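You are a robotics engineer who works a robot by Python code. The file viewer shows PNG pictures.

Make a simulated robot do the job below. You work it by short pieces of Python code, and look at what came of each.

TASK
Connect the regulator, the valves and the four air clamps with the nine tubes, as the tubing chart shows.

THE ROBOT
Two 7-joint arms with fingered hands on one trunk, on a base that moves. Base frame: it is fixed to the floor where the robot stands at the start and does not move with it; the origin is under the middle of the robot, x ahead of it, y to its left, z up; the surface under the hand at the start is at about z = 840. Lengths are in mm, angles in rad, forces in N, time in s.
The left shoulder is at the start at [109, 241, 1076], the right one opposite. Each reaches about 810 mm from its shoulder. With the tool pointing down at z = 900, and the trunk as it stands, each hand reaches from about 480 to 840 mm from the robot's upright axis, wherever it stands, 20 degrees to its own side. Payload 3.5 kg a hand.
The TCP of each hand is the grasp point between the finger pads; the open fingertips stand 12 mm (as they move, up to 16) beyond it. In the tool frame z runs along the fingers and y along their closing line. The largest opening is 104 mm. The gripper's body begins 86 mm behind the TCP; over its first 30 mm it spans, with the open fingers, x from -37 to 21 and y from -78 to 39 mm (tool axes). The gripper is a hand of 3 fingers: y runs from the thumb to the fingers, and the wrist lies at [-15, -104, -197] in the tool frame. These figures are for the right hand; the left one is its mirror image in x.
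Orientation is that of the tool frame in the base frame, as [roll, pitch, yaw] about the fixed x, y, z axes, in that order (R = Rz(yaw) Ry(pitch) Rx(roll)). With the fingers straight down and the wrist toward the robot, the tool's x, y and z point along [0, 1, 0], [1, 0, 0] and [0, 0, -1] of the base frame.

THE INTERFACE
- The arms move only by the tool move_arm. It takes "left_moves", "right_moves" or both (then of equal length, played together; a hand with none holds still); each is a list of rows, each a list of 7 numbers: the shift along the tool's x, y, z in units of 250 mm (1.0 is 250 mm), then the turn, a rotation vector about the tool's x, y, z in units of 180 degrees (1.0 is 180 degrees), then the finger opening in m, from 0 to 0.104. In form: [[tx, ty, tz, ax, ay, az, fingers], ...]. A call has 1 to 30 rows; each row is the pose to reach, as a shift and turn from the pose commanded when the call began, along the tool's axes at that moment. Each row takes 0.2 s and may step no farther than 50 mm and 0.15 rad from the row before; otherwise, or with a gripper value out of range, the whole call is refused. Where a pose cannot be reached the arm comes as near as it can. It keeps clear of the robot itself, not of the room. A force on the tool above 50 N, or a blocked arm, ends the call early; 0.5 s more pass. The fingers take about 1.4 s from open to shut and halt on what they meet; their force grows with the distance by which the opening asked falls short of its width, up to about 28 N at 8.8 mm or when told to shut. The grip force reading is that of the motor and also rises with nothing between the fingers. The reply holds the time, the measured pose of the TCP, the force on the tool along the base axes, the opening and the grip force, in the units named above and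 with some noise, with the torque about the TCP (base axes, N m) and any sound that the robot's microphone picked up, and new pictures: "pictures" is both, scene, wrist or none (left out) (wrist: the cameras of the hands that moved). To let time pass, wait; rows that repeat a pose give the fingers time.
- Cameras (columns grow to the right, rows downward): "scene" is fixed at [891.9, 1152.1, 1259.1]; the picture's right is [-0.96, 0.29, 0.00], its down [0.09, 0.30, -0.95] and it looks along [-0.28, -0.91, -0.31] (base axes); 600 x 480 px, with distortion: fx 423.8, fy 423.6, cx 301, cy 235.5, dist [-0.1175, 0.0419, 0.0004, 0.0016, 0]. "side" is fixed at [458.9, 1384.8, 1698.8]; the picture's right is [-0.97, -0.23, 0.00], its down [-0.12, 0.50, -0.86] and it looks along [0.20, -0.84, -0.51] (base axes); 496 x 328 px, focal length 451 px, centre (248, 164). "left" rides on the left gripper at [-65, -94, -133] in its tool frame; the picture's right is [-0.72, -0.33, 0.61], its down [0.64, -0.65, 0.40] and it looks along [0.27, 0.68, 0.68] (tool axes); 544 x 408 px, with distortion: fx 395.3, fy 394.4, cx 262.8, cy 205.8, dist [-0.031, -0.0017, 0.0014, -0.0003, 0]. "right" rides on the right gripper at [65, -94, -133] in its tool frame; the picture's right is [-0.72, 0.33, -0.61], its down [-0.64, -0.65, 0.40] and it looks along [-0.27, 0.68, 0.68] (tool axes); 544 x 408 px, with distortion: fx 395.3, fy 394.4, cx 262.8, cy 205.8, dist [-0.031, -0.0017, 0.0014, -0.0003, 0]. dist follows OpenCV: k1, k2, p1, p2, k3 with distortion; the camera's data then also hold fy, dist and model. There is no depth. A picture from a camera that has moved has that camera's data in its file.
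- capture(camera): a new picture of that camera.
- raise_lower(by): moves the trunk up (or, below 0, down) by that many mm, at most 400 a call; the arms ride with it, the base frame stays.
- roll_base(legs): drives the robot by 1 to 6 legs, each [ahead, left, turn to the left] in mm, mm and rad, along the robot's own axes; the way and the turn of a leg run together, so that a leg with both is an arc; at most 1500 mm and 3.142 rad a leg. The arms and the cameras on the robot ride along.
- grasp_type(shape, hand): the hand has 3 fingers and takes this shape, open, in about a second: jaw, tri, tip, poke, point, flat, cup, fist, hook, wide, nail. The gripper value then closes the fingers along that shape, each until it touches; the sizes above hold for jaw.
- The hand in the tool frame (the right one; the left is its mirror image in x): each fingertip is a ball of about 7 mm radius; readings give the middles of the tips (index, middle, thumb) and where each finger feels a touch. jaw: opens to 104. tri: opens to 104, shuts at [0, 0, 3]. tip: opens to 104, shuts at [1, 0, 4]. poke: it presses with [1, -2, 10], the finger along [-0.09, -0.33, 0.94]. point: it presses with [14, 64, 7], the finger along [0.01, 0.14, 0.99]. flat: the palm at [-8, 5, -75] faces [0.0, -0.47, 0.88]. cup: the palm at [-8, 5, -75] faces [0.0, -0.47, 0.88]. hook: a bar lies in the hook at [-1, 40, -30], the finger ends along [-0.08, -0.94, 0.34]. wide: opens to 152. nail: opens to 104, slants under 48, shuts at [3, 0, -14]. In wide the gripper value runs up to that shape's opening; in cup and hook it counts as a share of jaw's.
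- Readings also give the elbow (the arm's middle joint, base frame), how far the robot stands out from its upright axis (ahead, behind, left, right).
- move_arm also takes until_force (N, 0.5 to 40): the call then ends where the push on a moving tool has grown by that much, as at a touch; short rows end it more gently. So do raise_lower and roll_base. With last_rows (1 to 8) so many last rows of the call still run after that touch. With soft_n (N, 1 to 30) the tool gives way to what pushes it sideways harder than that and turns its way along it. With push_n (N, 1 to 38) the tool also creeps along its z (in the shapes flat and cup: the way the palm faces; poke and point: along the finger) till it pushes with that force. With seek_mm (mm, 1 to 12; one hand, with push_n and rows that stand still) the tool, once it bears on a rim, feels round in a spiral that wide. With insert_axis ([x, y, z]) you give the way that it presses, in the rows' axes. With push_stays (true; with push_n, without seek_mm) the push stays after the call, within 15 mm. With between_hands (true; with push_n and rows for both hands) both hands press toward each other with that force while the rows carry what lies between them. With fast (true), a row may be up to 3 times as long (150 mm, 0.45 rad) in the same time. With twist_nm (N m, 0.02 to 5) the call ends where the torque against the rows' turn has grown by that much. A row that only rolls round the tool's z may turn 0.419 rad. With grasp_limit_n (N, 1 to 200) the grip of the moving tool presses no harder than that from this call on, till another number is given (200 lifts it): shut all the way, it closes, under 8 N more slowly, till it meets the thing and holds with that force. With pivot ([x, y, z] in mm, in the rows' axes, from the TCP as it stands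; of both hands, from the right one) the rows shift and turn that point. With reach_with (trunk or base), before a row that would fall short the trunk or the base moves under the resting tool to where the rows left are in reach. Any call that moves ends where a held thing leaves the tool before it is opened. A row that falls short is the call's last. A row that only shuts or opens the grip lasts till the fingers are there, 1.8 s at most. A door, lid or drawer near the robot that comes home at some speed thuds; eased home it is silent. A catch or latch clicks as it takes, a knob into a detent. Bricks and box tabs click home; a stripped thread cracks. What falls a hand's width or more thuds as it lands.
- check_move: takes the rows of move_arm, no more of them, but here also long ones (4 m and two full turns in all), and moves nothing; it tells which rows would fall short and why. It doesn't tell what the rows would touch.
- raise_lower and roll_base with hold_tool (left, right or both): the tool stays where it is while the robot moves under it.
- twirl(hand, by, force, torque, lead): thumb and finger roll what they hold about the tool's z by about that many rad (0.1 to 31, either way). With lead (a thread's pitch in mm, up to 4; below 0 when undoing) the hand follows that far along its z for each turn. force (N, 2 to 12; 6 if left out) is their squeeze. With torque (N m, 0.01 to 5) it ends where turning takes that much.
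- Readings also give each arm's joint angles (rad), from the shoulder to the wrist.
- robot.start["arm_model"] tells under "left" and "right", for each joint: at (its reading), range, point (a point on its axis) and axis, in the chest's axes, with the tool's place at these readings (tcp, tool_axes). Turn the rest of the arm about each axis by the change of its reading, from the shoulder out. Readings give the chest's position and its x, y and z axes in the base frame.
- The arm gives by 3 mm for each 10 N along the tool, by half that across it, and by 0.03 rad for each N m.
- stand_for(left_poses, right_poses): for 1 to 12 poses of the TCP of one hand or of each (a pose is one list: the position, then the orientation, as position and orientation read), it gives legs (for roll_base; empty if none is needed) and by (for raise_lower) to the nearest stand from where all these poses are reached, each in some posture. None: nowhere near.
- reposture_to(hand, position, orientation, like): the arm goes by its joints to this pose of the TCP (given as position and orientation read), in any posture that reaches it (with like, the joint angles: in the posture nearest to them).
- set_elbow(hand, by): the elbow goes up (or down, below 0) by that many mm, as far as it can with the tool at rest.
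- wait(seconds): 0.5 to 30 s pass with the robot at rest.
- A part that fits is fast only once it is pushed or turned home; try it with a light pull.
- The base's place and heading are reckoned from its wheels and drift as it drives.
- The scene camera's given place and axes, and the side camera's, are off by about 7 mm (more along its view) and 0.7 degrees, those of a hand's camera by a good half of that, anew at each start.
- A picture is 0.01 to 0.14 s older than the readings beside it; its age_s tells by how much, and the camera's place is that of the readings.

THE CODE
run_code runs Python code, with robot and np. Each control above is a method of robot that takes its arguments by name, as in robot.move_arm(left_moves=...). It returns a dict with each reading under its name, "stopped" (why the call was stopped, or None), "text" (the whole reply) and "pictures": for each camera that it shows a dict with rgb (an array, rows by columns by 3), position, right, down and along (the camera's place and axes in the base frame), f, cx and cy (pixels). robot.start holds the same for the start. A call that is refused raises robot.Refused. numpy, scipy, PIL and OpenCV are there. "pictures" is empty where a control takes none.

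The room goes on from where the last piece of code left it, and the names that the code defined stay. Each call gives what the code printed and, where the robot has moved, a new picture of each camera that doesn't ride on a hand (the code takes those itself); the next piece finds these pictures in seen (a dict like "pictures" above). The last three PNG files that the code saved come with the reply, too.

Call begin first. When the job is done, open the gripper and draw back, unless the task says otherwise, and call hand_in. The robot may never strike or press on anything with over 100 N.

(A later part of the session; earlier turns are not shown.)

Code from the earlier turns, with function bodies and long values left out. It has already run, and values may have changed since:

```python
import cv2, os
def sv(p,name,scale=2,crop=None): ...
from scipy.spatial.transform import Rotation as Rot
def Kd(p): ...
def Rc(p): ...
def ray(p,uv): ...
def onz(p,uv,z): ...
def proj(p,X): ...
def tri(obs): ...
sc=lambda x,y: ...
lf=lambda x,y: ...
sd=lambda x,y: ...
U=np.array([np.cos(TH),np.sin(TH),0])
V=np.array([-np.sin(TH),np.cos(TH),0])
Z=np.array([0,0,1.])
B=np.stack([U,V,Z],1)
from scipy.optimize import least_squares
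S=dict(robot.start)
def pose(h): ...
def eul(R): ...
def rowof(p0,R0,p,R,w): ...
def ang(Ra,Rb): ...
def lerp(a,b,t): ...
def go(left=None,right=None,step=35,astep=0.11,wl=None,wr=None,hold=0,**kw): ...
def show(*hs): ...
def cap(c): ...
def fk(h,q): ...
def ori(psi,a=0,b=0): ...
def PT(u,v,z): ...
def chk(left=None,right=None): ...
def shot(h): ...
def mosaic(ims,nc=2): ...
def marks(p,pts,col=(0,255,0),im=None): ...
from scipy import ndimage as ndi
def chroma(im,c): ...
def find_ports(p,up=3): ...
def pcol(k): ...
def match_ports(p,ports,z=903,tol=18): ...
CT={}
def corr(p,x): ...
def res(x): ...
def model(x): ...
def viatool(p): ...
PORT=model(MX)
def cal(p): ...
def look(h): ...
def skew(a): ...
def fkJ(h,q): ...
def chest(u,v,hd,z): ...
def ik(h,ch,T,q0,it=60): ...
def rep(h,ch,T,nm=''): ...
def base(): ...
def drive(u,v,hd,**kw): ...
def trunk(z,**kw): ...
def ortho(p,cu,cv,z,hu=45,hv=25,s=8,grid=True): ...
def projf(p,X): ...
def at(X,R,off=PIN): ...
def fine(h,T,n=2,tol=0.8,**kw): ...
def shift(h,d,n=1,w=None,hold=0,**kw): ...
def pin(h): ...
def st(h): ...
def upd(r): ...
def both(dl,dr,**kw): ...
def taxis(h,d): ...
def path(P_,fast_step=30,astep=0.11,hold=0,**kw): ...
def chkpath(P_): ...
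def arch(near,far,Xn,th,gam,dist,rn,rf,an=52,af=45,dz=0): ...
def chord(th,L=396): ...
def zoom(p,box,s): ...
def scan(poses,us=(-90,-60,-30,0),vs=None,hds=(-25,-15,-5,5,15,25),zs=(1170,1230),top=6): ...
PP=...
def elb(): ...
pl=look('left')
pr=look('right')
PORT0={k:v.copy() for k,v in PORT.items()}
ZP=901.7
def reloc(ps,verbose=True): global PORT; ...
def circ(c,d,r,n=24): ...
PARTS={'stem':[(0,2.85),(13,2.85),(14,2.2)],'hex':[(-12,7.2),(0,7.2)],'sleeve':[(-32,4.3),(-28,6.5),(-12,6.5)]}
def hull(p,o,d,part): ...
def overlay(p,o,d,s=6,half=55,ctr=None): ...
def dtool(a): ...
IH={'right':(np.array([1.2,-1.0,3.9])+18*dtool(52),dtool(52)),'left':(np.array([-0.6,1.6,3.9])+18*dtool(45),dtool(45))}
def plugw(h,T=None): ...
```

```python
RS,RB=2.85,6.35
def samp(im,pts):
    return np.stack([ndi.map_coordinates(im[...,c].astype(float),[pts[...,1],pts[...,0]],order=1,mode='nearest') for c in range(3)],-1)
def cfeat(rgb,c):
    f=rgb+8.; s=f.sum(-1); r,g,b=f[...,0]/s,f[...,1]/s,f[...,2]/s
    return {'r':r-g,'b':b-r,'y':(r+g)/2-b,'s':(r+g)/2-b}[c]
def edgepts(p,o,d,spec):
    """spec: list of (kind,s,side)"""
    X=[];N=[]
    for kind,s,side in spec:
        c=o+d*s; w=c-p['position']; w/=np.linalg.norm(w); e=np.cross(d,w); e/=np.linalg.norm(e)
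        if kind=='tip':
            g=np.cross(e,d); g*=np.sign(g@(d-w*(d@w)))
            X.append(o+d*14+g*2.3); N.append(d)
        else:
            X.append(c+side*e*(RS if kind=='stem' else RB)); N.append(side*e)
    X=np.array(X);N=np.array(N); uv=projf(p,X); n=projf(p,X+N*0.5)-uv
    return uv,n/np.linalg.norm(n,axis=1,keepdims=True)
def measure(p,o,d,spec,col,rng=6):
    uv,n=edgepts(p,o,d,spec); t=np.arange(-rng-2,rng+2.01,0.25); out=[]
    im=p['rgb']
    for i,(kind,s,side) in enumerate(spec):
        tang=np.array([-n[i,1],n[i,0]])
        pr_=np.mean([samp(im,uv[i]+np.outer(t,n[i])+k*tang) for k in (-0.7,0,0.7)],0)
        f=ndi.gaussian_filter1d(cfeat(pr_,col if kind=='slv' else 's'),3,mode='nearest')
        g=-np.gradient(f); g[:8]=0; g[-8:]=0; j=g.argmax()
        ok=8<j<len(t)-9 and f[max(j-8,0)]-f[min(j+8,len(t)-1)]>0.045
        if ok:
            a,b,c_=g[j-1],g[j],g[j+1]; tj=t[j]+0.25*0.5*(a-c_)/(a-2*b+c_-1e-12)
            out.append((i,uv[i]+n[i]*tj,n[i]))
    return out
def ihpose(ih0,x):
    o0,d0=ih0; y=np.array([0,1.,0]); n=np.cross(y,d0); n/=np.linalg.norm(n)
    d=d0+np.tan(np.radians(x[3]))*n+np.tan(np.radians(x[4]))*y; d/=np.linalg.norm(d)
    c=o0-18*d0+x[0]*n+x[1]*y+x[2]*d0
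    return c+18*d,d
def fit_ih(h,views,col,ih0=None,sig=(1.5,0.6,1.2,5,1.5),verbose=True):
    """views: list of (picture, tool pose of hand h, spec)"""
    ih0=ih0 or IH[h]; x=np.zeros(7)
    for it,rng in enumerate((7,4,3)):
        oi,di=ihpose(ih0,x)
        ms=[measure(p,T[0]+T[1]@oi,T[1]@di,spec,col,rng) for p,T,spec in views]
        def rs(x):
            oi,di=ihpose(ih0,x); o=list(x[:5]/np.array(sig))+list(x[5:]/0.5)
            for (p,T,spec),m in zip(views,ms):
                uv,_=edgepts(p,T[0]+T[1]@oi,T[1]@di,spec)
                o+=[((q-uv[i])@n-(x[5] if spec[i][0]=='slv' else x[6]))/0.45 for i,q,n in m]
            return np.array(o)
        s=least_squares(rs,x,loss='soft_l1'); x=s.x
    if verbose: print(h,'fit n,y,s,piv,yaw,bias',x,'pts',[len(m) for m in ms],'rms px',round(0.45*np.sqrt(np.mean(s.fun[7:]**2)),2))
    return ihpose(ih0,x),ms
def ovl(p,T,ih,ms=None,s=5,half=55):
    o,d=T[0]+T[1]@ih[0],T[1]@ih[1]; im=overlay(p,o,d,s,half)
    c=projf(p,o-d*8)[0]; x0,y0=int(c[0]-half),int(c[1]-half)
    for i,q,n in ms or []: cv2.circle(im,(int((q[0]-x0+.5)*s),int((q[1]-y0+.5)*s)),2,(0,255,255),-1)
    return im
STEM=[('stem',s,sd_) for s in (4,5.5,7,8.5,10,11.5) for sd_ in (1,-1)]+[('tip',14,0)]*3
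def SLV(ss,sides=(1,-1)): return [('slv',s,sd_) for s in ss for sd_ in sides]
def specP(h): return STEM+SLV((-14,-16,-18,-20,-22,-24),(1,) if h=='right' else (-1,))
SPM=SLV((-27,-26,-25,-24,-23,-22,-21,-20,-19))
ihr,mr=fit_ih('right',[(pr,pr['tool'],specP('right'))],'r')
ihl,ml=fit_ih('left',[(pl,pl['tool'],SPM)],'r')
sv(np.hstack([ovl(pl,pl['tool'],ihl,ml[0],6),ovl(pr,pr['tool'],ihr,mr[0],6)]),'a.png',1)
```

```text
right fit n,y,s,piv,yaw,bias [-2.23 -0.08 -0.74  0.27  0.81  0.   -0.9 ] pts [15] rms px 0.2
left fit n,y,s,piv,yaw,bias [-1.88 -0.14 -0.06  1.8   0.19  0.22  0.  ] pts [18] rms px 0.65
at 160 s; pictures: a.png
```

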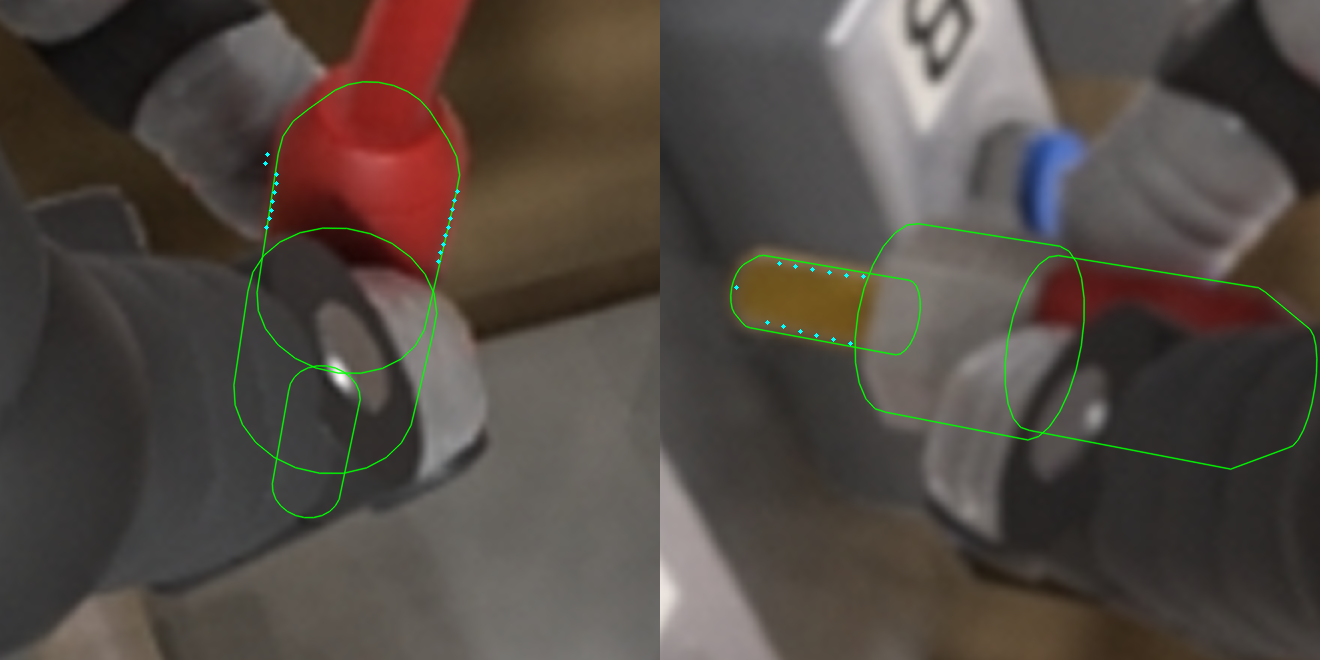

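```python
RS=2.55
PARTS['stem']=[(0,2.55),(13.3,2.55),(14,2.1)]
def specP(h): return STEM+SLV((-14,-16,-18,-20,-22),(-1,) if h=='right' else (1,))
IH0={h:IH[h] for h in IH}
IH['right'],mr=fit_ih('right',[(pr,pr['tool'],specP('right'))],'r',IH0['right'])
IH['left']=ihl
def upright(h,psi):
    """tool orientation that has the held plug pointing straight down, closing line at heading psi"""
    d=IH[h][1]; y=np.array([0,1.,0]); y=y-d*(d@y); y/=np.linalg.norm(y)
    A=np.stack([np.cross(y,d),y,d],1); return ori(psi)@A.T
def over(h,k,psi,gap,off=(0,0)):
    R=upright(h,psi); X=PORT[k]+Z*(14+gap)+U*off[0]+V*off[1]
    return (X-R@IH[h][0],R)
path([{'right':over('right','4r',90,25),'left':over('left','Br',0,40)}],fast_step=12)
fine('right',over('right','4r',90,5),step=8)
pr=look('right')
def tipgap(h,p,k):
    o,d=plugw(h,p['tool']); tip=o+14*d
    m=match_ports(p,PORT,ZP,tol=8)
    offs={kk:(B.T@(onz(p,uv,ZP)-PORT[kk]))[:2] for kk,uv in m.items()}
    print(h,'tip-port',B.T@(tip-PORT[k]),'axis',B.T@d,{kk:v.round(1).tolist() for kk,v in offs.items()})
    return offs
ih,mr=fit_ih('right',[(pr,pr['tool'],specP('right'))],'r',IH0['right'])
tipgap('right',pr,'4r')
def ovport(p,k,ih,ms=None,s=6,half=55):
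    T=p['tool'] if 'T' not in p else p['T']; o,d=T[0]+T[1]@ih[0],T[1]@ih[1]
    ctr=o+d*5; im=overlay(p,o,d,s,half,ctr); c=projf(p,ctr)[0]; x0,y0=int(c[0]-half),int(c[1]-half)
    f=lambda q:np.round(((q-[x0,y0]+.5)*s-.5)*16).astype(np.int32)
    cv2.polylines(im,[f(projf(p,circ(PORT[k],Z,3.2)))],True,(255,255,0),1,cv2.LINE_AA,4)
    for i,q,n in ms or []: cv2.circle(im,tuple(int(a) for a in f(q)//16),2,(0,255,255),-1)
    return im
sv(np.hstack([ovport(pr,'4r',ih,mr[0]),cv2.resize(pr['rgb'].astype(np.uint8),(880,660))]),'a.png',1)
```

```text
right fit n,y,s,piv,yaw,bias [-2.68 -0.07 -0.96  0.84  1.03 -0.12 -0.22] pts [20] rms px 0.21
right fit n,y,s,piv,yaw,bias [-2.92 -0.04 -1.12  1.14  1.33 -0.22 -0.16] pts [20] rms px 0.2
right tip-port [ 0.5  -1.67  3.48] axis [ 0.  0. -1.] {'3r': [0.4, -0.0], '4b': [0.5, 0.2]}
at 164 s; pictures: scene, side, a.png
```

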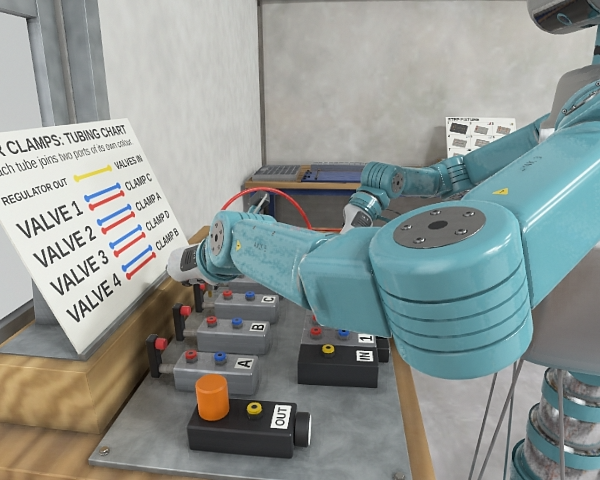

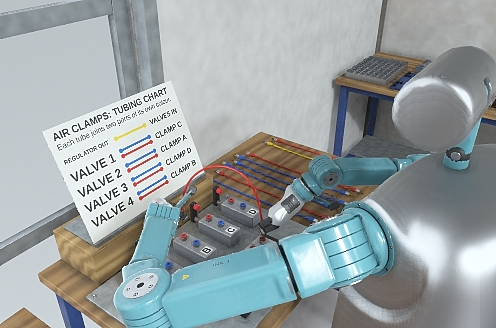

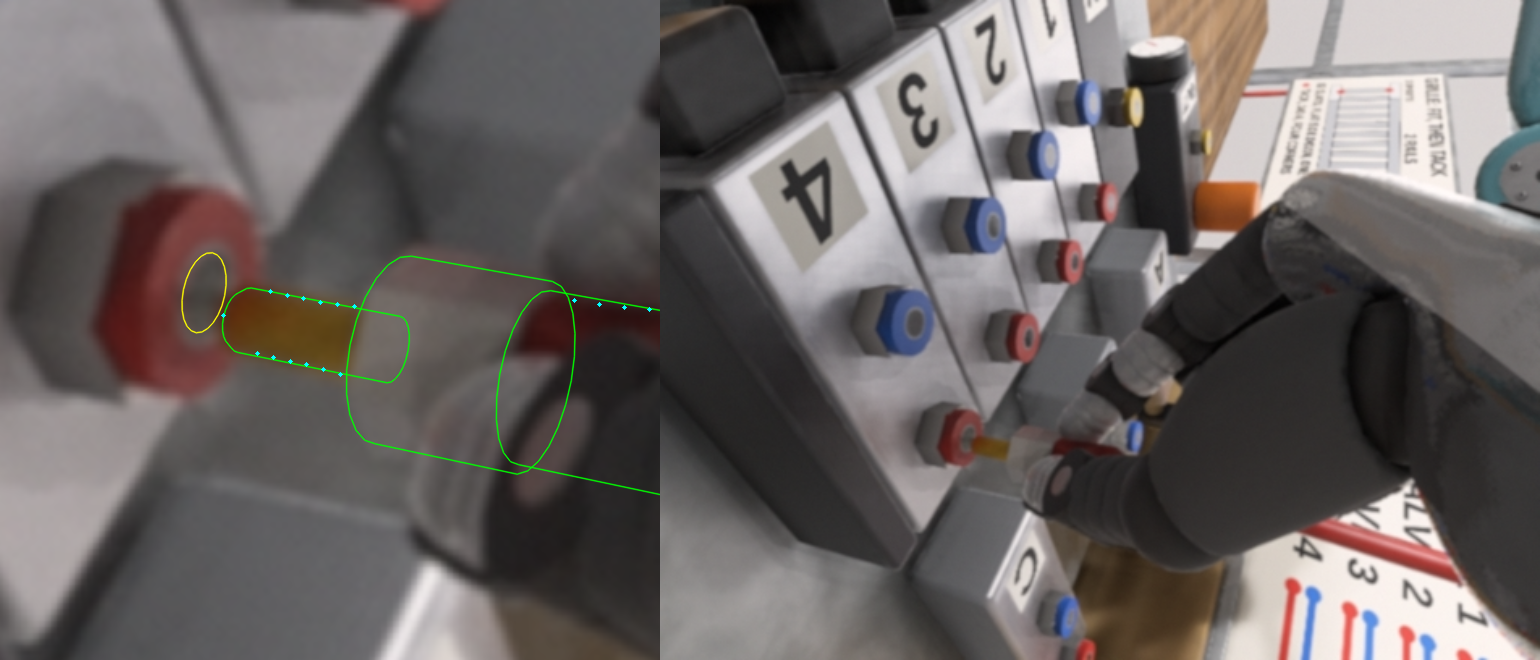

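```python
shift('right',V*1.8,n=1)
pr=look('right'); tipgap('right',pr,'4r')
im0=ovport(pr,'4r',IH['right'],s=5)
r=shift('right',-Z*17,n=17,until_force=3); print(r['text'].split('\n')[-1]); st('right')
pr=look('right'); tipgap('right',pr,'4r')
sv(np.hstack([im0,ovport(pr,'4r',IH['right'],s=5)]),'a.png',1)
```

```text
right tip-port [-0.16  1.73  3.6 ] axis [ 0.  0. -1.] {'3r': [0.4, 1.8], '3b': [0.3, 1.8]}
stopped in row 12 (right hand): the force on the tool changed by as much as was asked; the commanded pose now lies on the row's line, as far along as the tool got
right pin [411.29 664.74 930.39] F [-2.58  0.23  0.8 ] w 6.3 g 8.1 tips [[1.9, 2.6, 1.4], [4.1, -5.7, 0.9]] touch None
right tip-port [-0.06  0.71 -4.27] axis [ 0.  0. -1.] {'4b': [0.8, 0.3]}
at 169 s; pictures: scene, side, a.png
```

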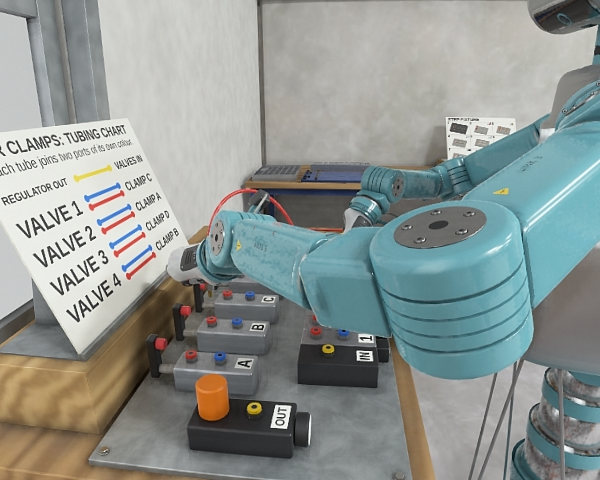

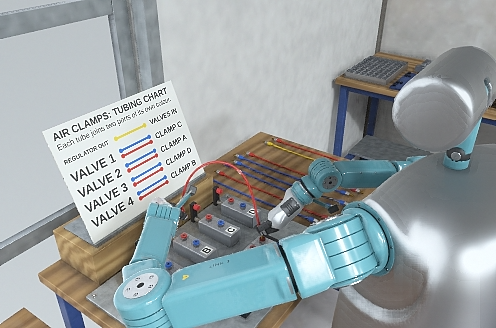

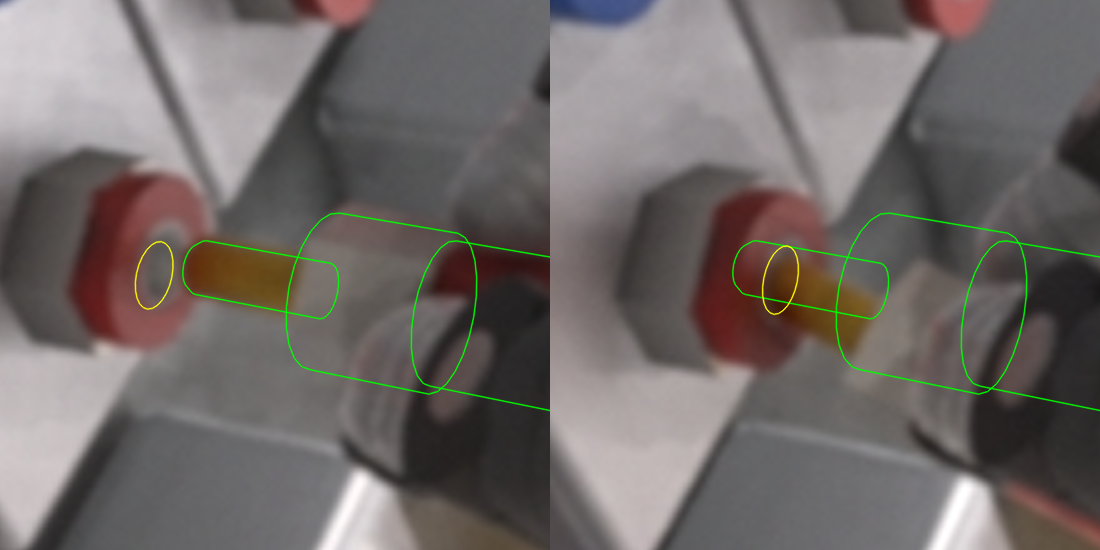

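```python
upd(robot.wait(seconds=1)); st('right'); st('left'); print(S['right_mean force'] if 'right_mean force' in S else '')
pr=look('right'); pd=cap('side')
sv(np.hstack([cv2.resize(pr['rgb'].astype(np.uint8),(880,660)),zoom(pd,(225,175,315,257),8)[:656].repeat(1,0).tolist() and cv2.resize(zoom(pd,(225,175,315,257),8),(720,660))]),'a.png',1)
```

```text
right pin [411.63 664.45 930.59] F [-2.92 -0.78  0.7 ] w 0.5 g 12.1 tips [[1.2, 2.9, 4.5], [1.5, -7.4, 3.0]] touch None
left pin [589.89 781.97 973.  ] F [ 0.09  0.04 -0.2 ] w 8.6 g 13.0 tips [[-0.9, 12.3, 3.8], [-0.1, -10.2, 3.5]] touch [[-1.2, 7.5, 4.7], None, [-0.8, -6.1, 3.8]]
[-2.02, 0.25, 0.94]
at 170 s; pictures: scene, side, a.png
```

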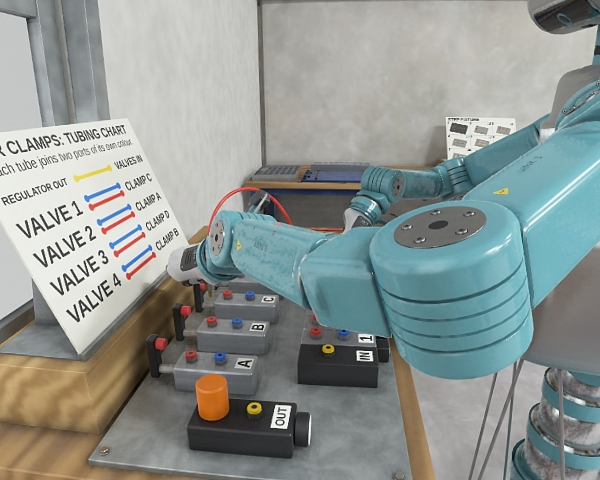

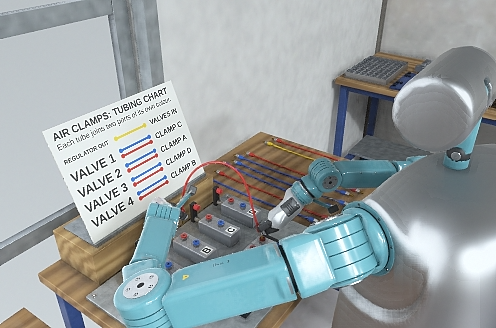

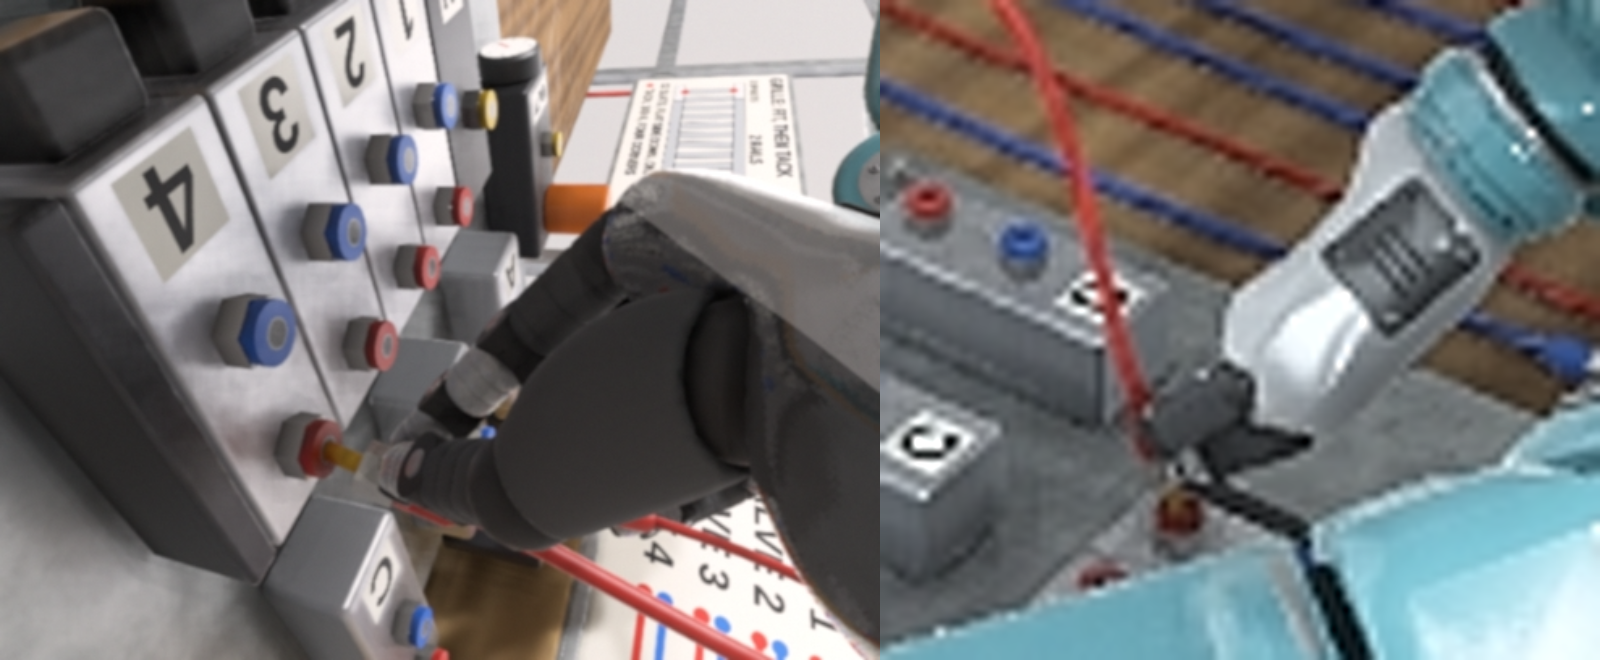

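```python
shift('right',-U*3,n=3,w=0); st('right')
a=look('right')
shift('right',[0,0,0],w=14,hold=1); shift('right',[0,0,0],w=28,hold=2); st('right')
pr=look('right')
sv(np.hstack([zoom(a,(160,215,340,365),4),zoom(pr,(160,215,340,365),4)]),'a.png',1)
sv(zoom(cap('side'),(225,175,315,257),7),'b.png',1)
```

```text
right pin [409.06 664.91 929.19] F [ 0.04 -0.09  0.2 ] w 0.5 g 19.6 tips [[1.2, 2.9, 4.5], [-1.1, -5.6, 1.4]] touch None
right pin [409.1  664.81 929.09] F [-1.23  0.36 -0.3 ] w 27.3 g 0.1 tips [[0.3, 21.1, 3.4], [0.3, -22.5, 2.3]] touch None
at 175 s; pictures: scene, side, a.png, b.png
```

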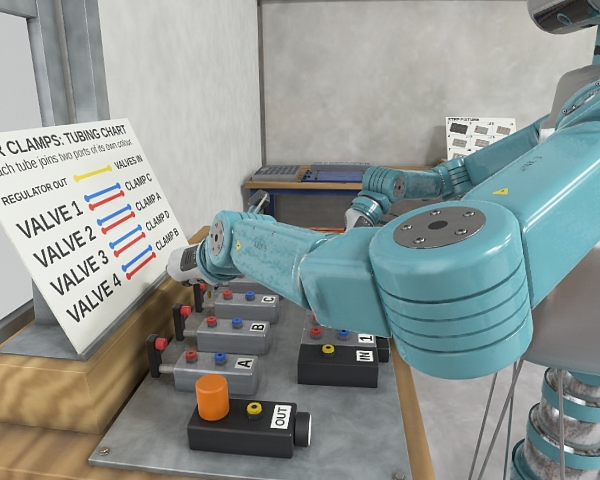

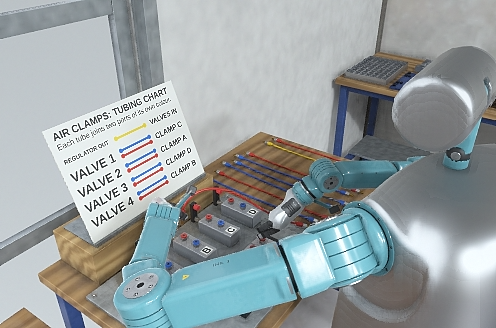

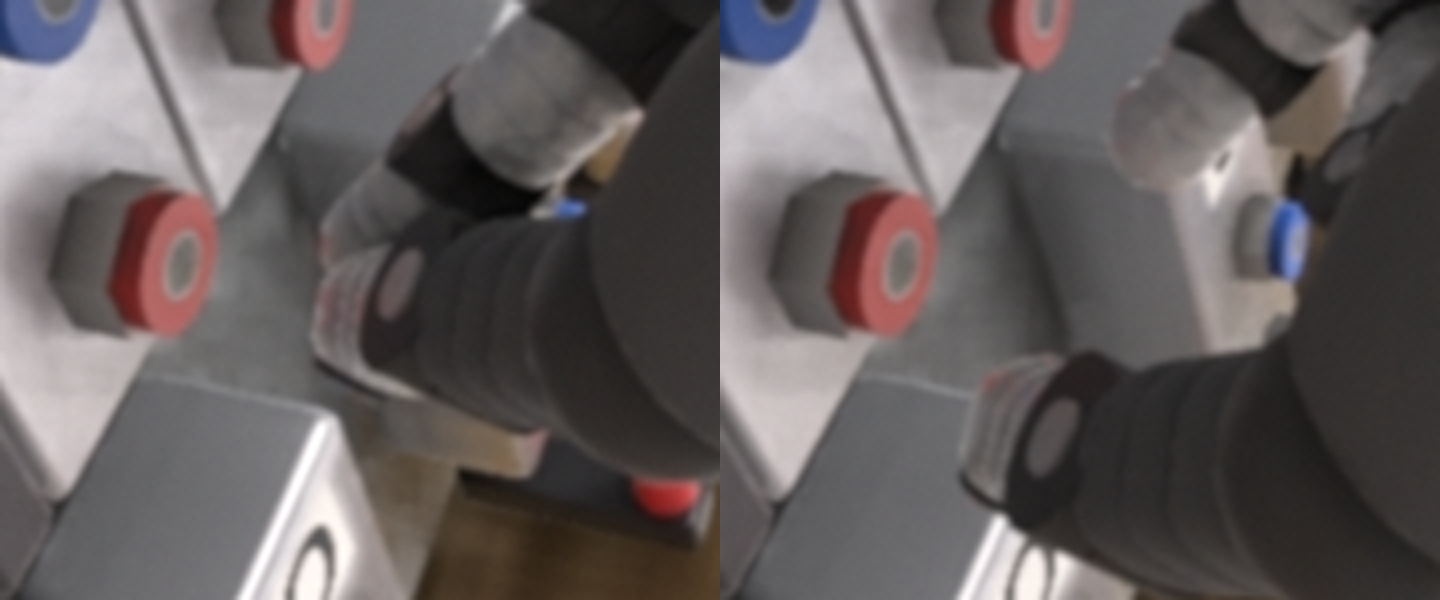

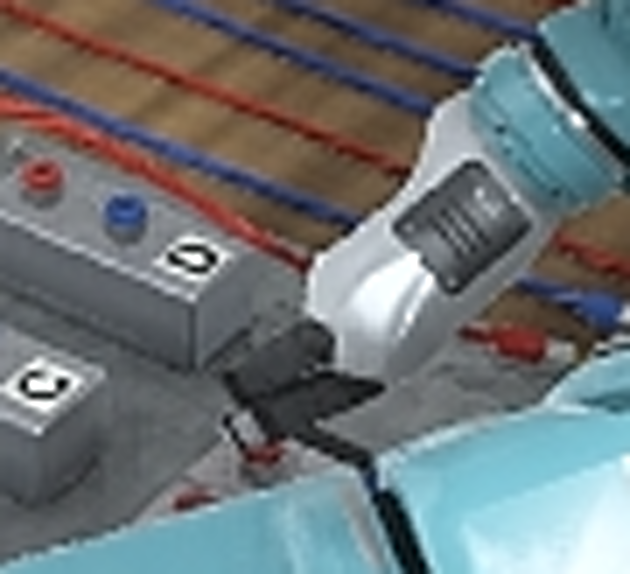

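```python
go(right=at(PT(380,655,1000),ori(90,-38)),step=20)
go(right=at(PT(430,600,1060),ori(60,-10)),step=25)
pr=look('right'); st('left')
sv(pr,'a.png',2)
```

```text
right off by 4.3 0.007
right off by 4.3 0.011
left pin [590.11 781.96 972.81] F [ 0.66 -0.81 -0.7 ] w 7.9 g 12.5 tips [[-1.0, 11.2, 5.0], [-1.2, -10.7, 2.5]] touch [[-0.9, 7.2, 3.9], None, [-1.9, -6.3, 3.6]]
at 179 s; pictures: scene, side, a.png
```

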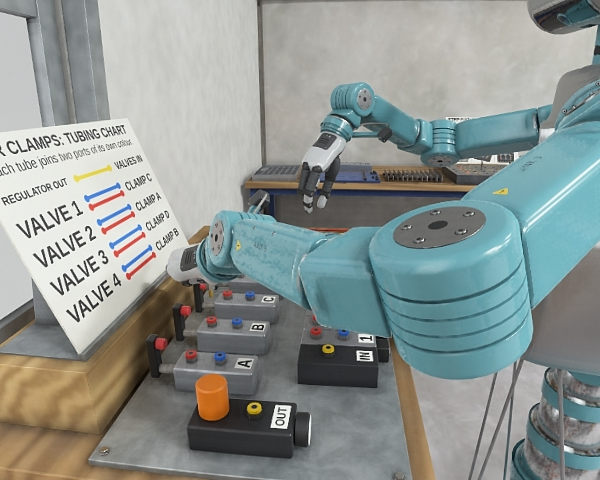

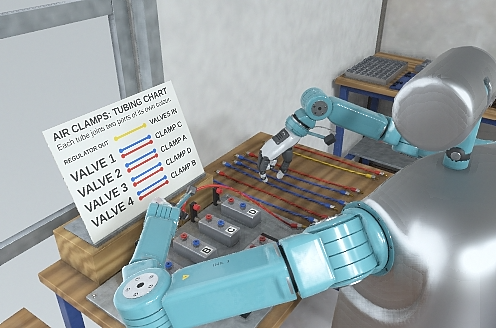

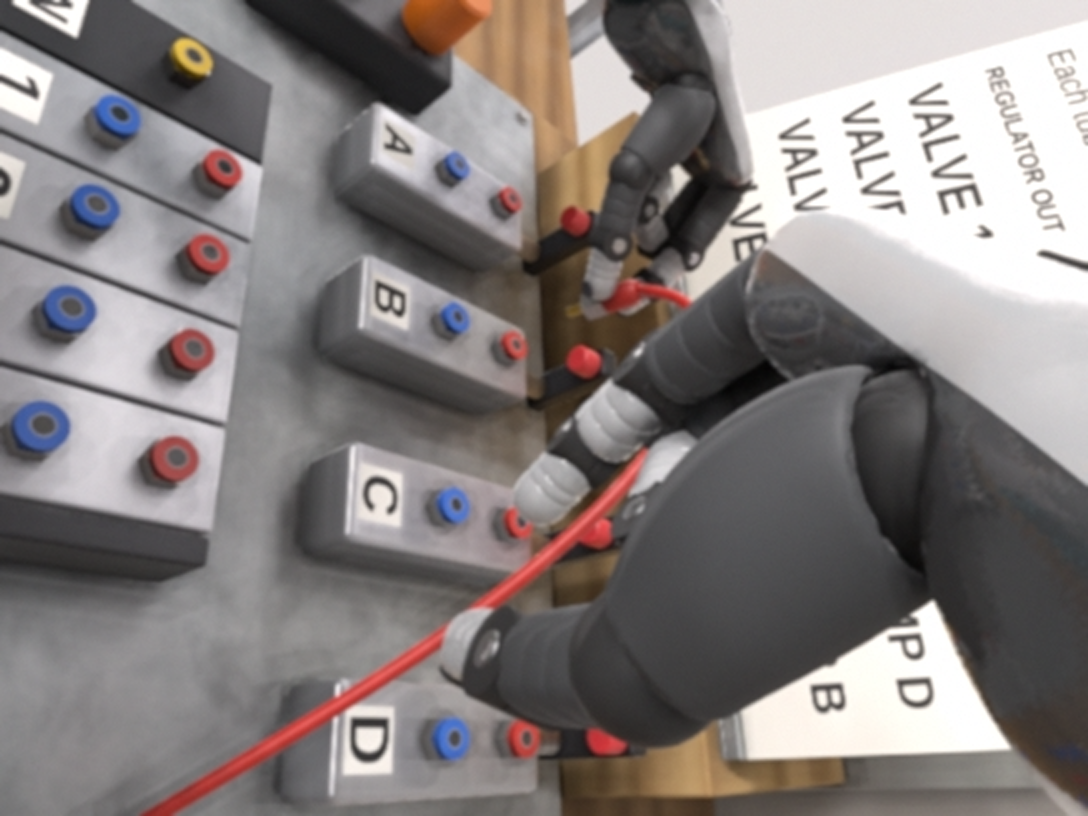

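```python
def viewpose(h,X,R,uv=(170,170),D=220):
    t,Rm=CT[h]; v=np.array([(uv[0]-262.8)/395.3,(uv[1]-205.8)/394.4,1]); v/=np.linalg.norm(v)
    return (np.array(X)-R@(t+Rm@v*D),R)
Xl=plugw('left')[0]
for R,uv,D in ((ori(75,-30),(170,150),230),(ori(60,-30),(190,110),230),(ori(45,-10),(220,80),220)):
    T=viewpose('right',Xl,R,uv,D); print(B.T@T[0],B.T@(T[0]+R@CT['right'][0]),chk(right=T)[:80])
```

```text
[ 610.63  711.25 1018.82] [ 468.12  651.9  1101.1 ] right hand would fall short: row 1 (row 1: joint 2 at its end (1 is at the shoul
[ 596.08  687.03 1007.04] [ 443.07  666.58 1089.33] right hand would fall short: row 1 (row 1: joint 2 at its end (1 is at the shoul
[579.83 672.1  962.89] [ 451.85  666.84 1082.04] right hand would fall short: row 1 (row 1: joint 2 at its end (1 is at the shoul
at 180 s; pictures: scene, side
```

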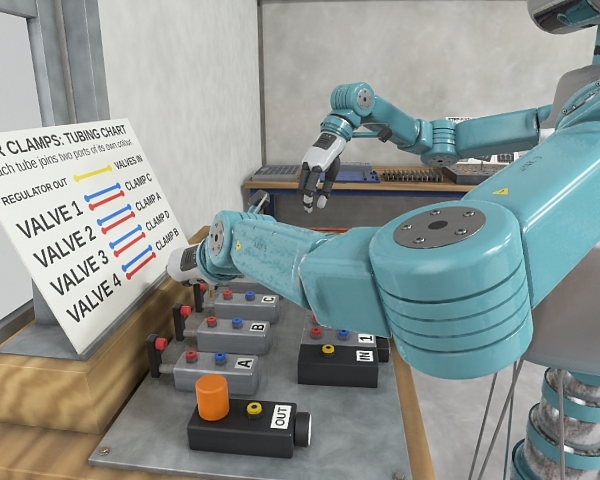

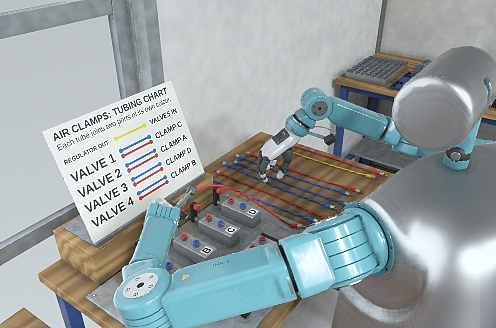

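```python
for R,uv,D in ((ori(75,-38),(200,140),290),(ori(70,-45),(200,140),280),(ori(85,-45),(200,200),280),(ori(75,-50),(200,140),250)):
    T=viewpose('right',Xl,R,uv,D); print(B.T@T[0],B.T@(T[0]+R@CT['right'][0]),chk(right=T)[:130])
```

```text
[ 560.92  668.47 1040.17] [ 408.5   611.77 1104.64] every row is in reach
right fingertips at the last pose, as now bent (base frame): [[789.0, 417.0, 1037.0], [755.0, 412.0, 1083.0]
[ 549.    680.14 1034.83] [ 385.76  639.29 1082.66] every row is in reach
right fingertips at the last pose, as now bent (base frame): [[784.0, 431.0, 1032.0], [746.0, 433.0, 1074.0]
[ 545.4   699.95 1029.52] [ 398.29  618.25 1077.35] every row is in reach
right fingertips at the last pose, as now bent (base frame): [[785.0, 454.0, 1027.0], [747.0, 446.0, 1069.0]
[ 572.91  695.15 1021.72] [ 410.34  641.18 1057.21] every row is in reach
right fingertips at the last pose, as now bent (base frame): [[811.0, 437.0, 1019.0], [770.0, 437.0, 1059.0]
at 180 s; pictures: scene, side
```

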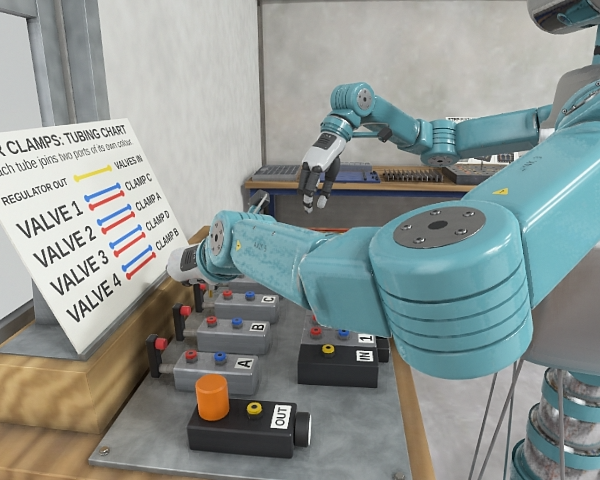

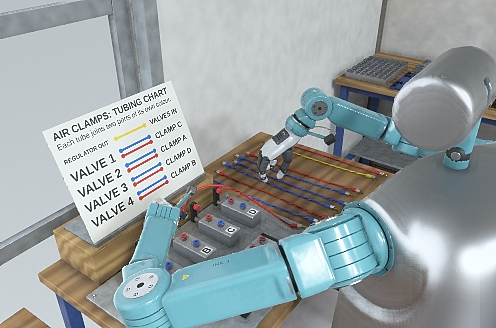

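```python
T=viewpose('right',Xl,ori(75,-50),(200,140),250)
go(right=T,step=25)
fine('left',over('left','Br',0,10),step=8)
pr=look('right'); pl=look('left'); st('left')
pr['T']=pl['tool']
tipgap('left',pl,'Br')
print(match_ports(pr,PORT,ZP,8).keys(), {k:(B.T@(onz(pr,uv,ZP)-PORT[k]))[:2].round(1).tolist() for k,uv in match_ports(pr,PORT,ZP,8).items()})
sv(np.hstack([ovport(pl,'Br',IH['left'],s=6),ovport(pr,'Br',IH['left'],s=6)]),'a.png',1)
sv(pr,'b.png',1.5)
```

```text
STOPPED: stopped in row 3 (left hand): the held thing left the tool; the commanded pose is now the measured one
right off by 150.2 0.637
left pin [592.33 783.41 944.2 ] F [-0.09 -0.04  0.1 ] w 0.0 g 28.0 tips [[-1.6, 4.0, 3.1], [4.1, -0.9, 2.6]] touch None
left tip-port [-0.09  0.75  9.95] axis [-0.  0. -1.] {'Br': [-0.8, 1.3], 'Ar': [-1.1, 1.4], 'Cb': [-0.6, 0.9]}
dict_keys(['1r', '2r', '3r', 'Br', '4r', 'Dr', '1b', '2b', 'Bb', 'Cb', 'Db']) {'1r': [-1.3, -0.7], '2r': [-1.2, -0.5], '3r': [-1.2, -0.3], 'Br': [-2.1, 0.1], '4r': [-0.9, -0.2], 'Dr': [-0.9, 0.5], '1b': [-1.3, -0.8], '2b': [-1.2, -0.6], 'Bb': [-1.8, 0.0], 'Cb': [-1.2, 0.2], 'Db': [-0.9, 0.3]}
at 185 s; pictures: scene, side, a.png, b.png
```

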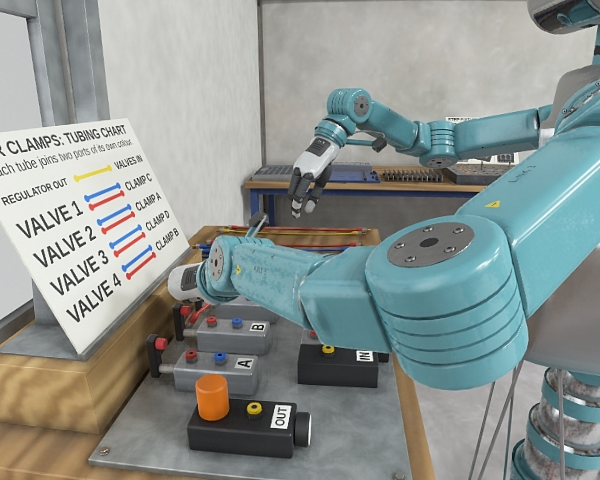

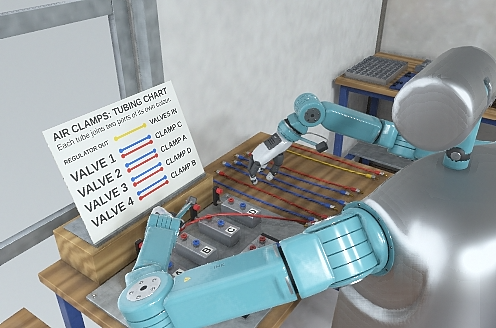

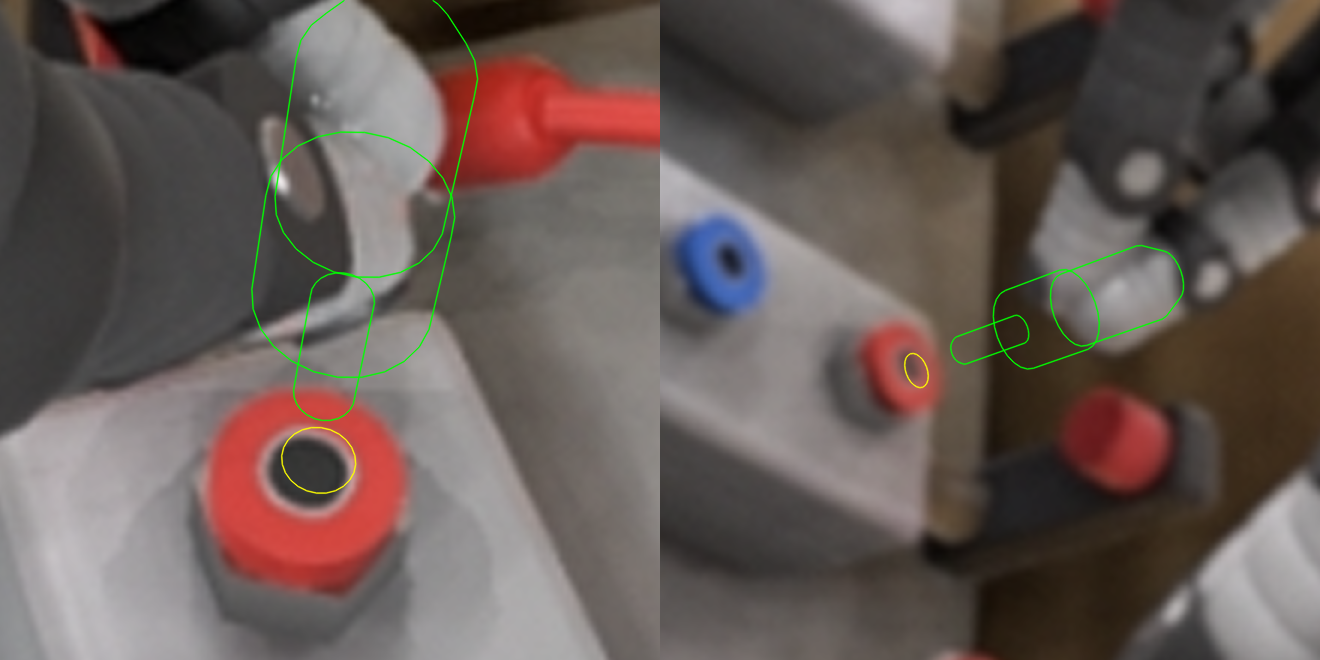

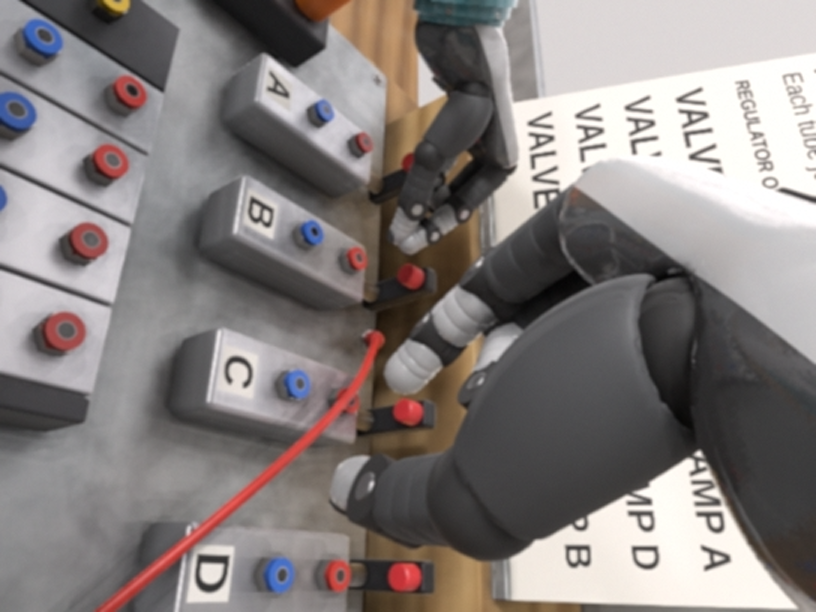

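```python
go(left=at(PT(520,860,1060),ori(0,-45)),wl=26,step=25)
go(right=at(PT(430,500,960),ori(90,0)),step=25)
pr=look('right'); sv(pr,'a.png',2)
print(B.T@onz(cap('side'),(225+525/7,175+345/7),858))
```

```text
left off by 3.2 0.01
right off by 3.9 0.01
[395.38 503.22 858.  ]
at 189 s; pictures: scene, side, a.png
```

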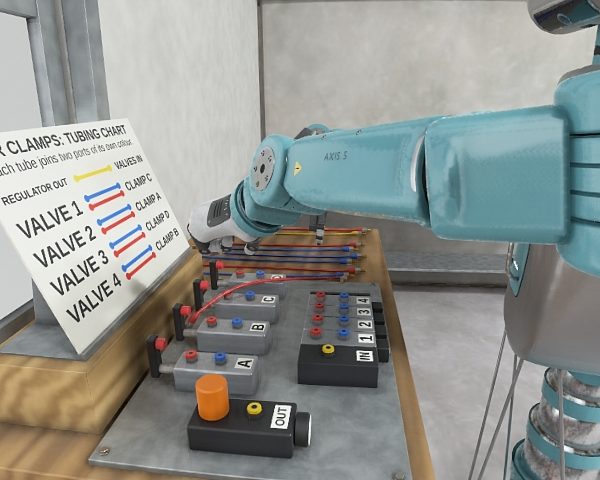

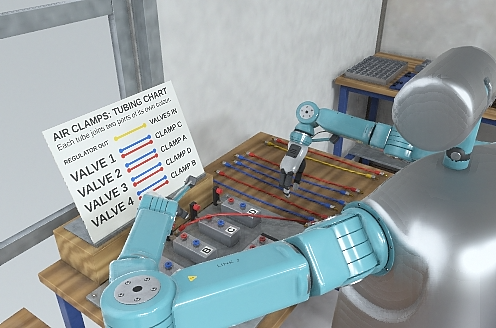

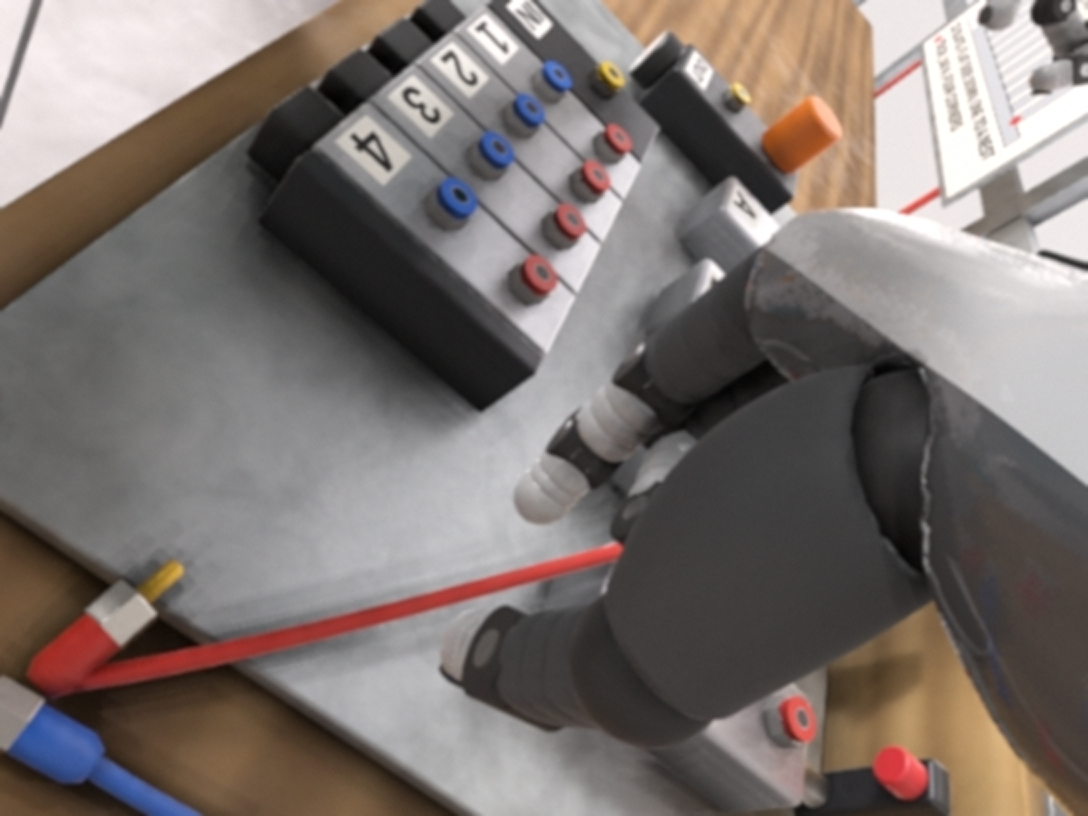

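```python
print(B.T@onz(pr,lf(120,610),857),B.T@onz(pr,lf(50,680),850))
go(right=at(PT(440,450,935),ori(80,0)),step=25)
a=look('right')
go(right=at(PT(420,430,925),ori(20,0)),step=25)
b=look('right')
sv(mosaic([a,b]),'a.png',1.4)
sv(mosaic([ortho(a,395,470,855,45,45,7),ortho(b,395,470,855,45,45,7)]),'b.png',1)
```

```text
[372.6  478.83 857.  ] [370.42 456.73 850.  ]
right off by 3.3 0.004
at 194 s; pictures: scene, side, a.png, b.png
```

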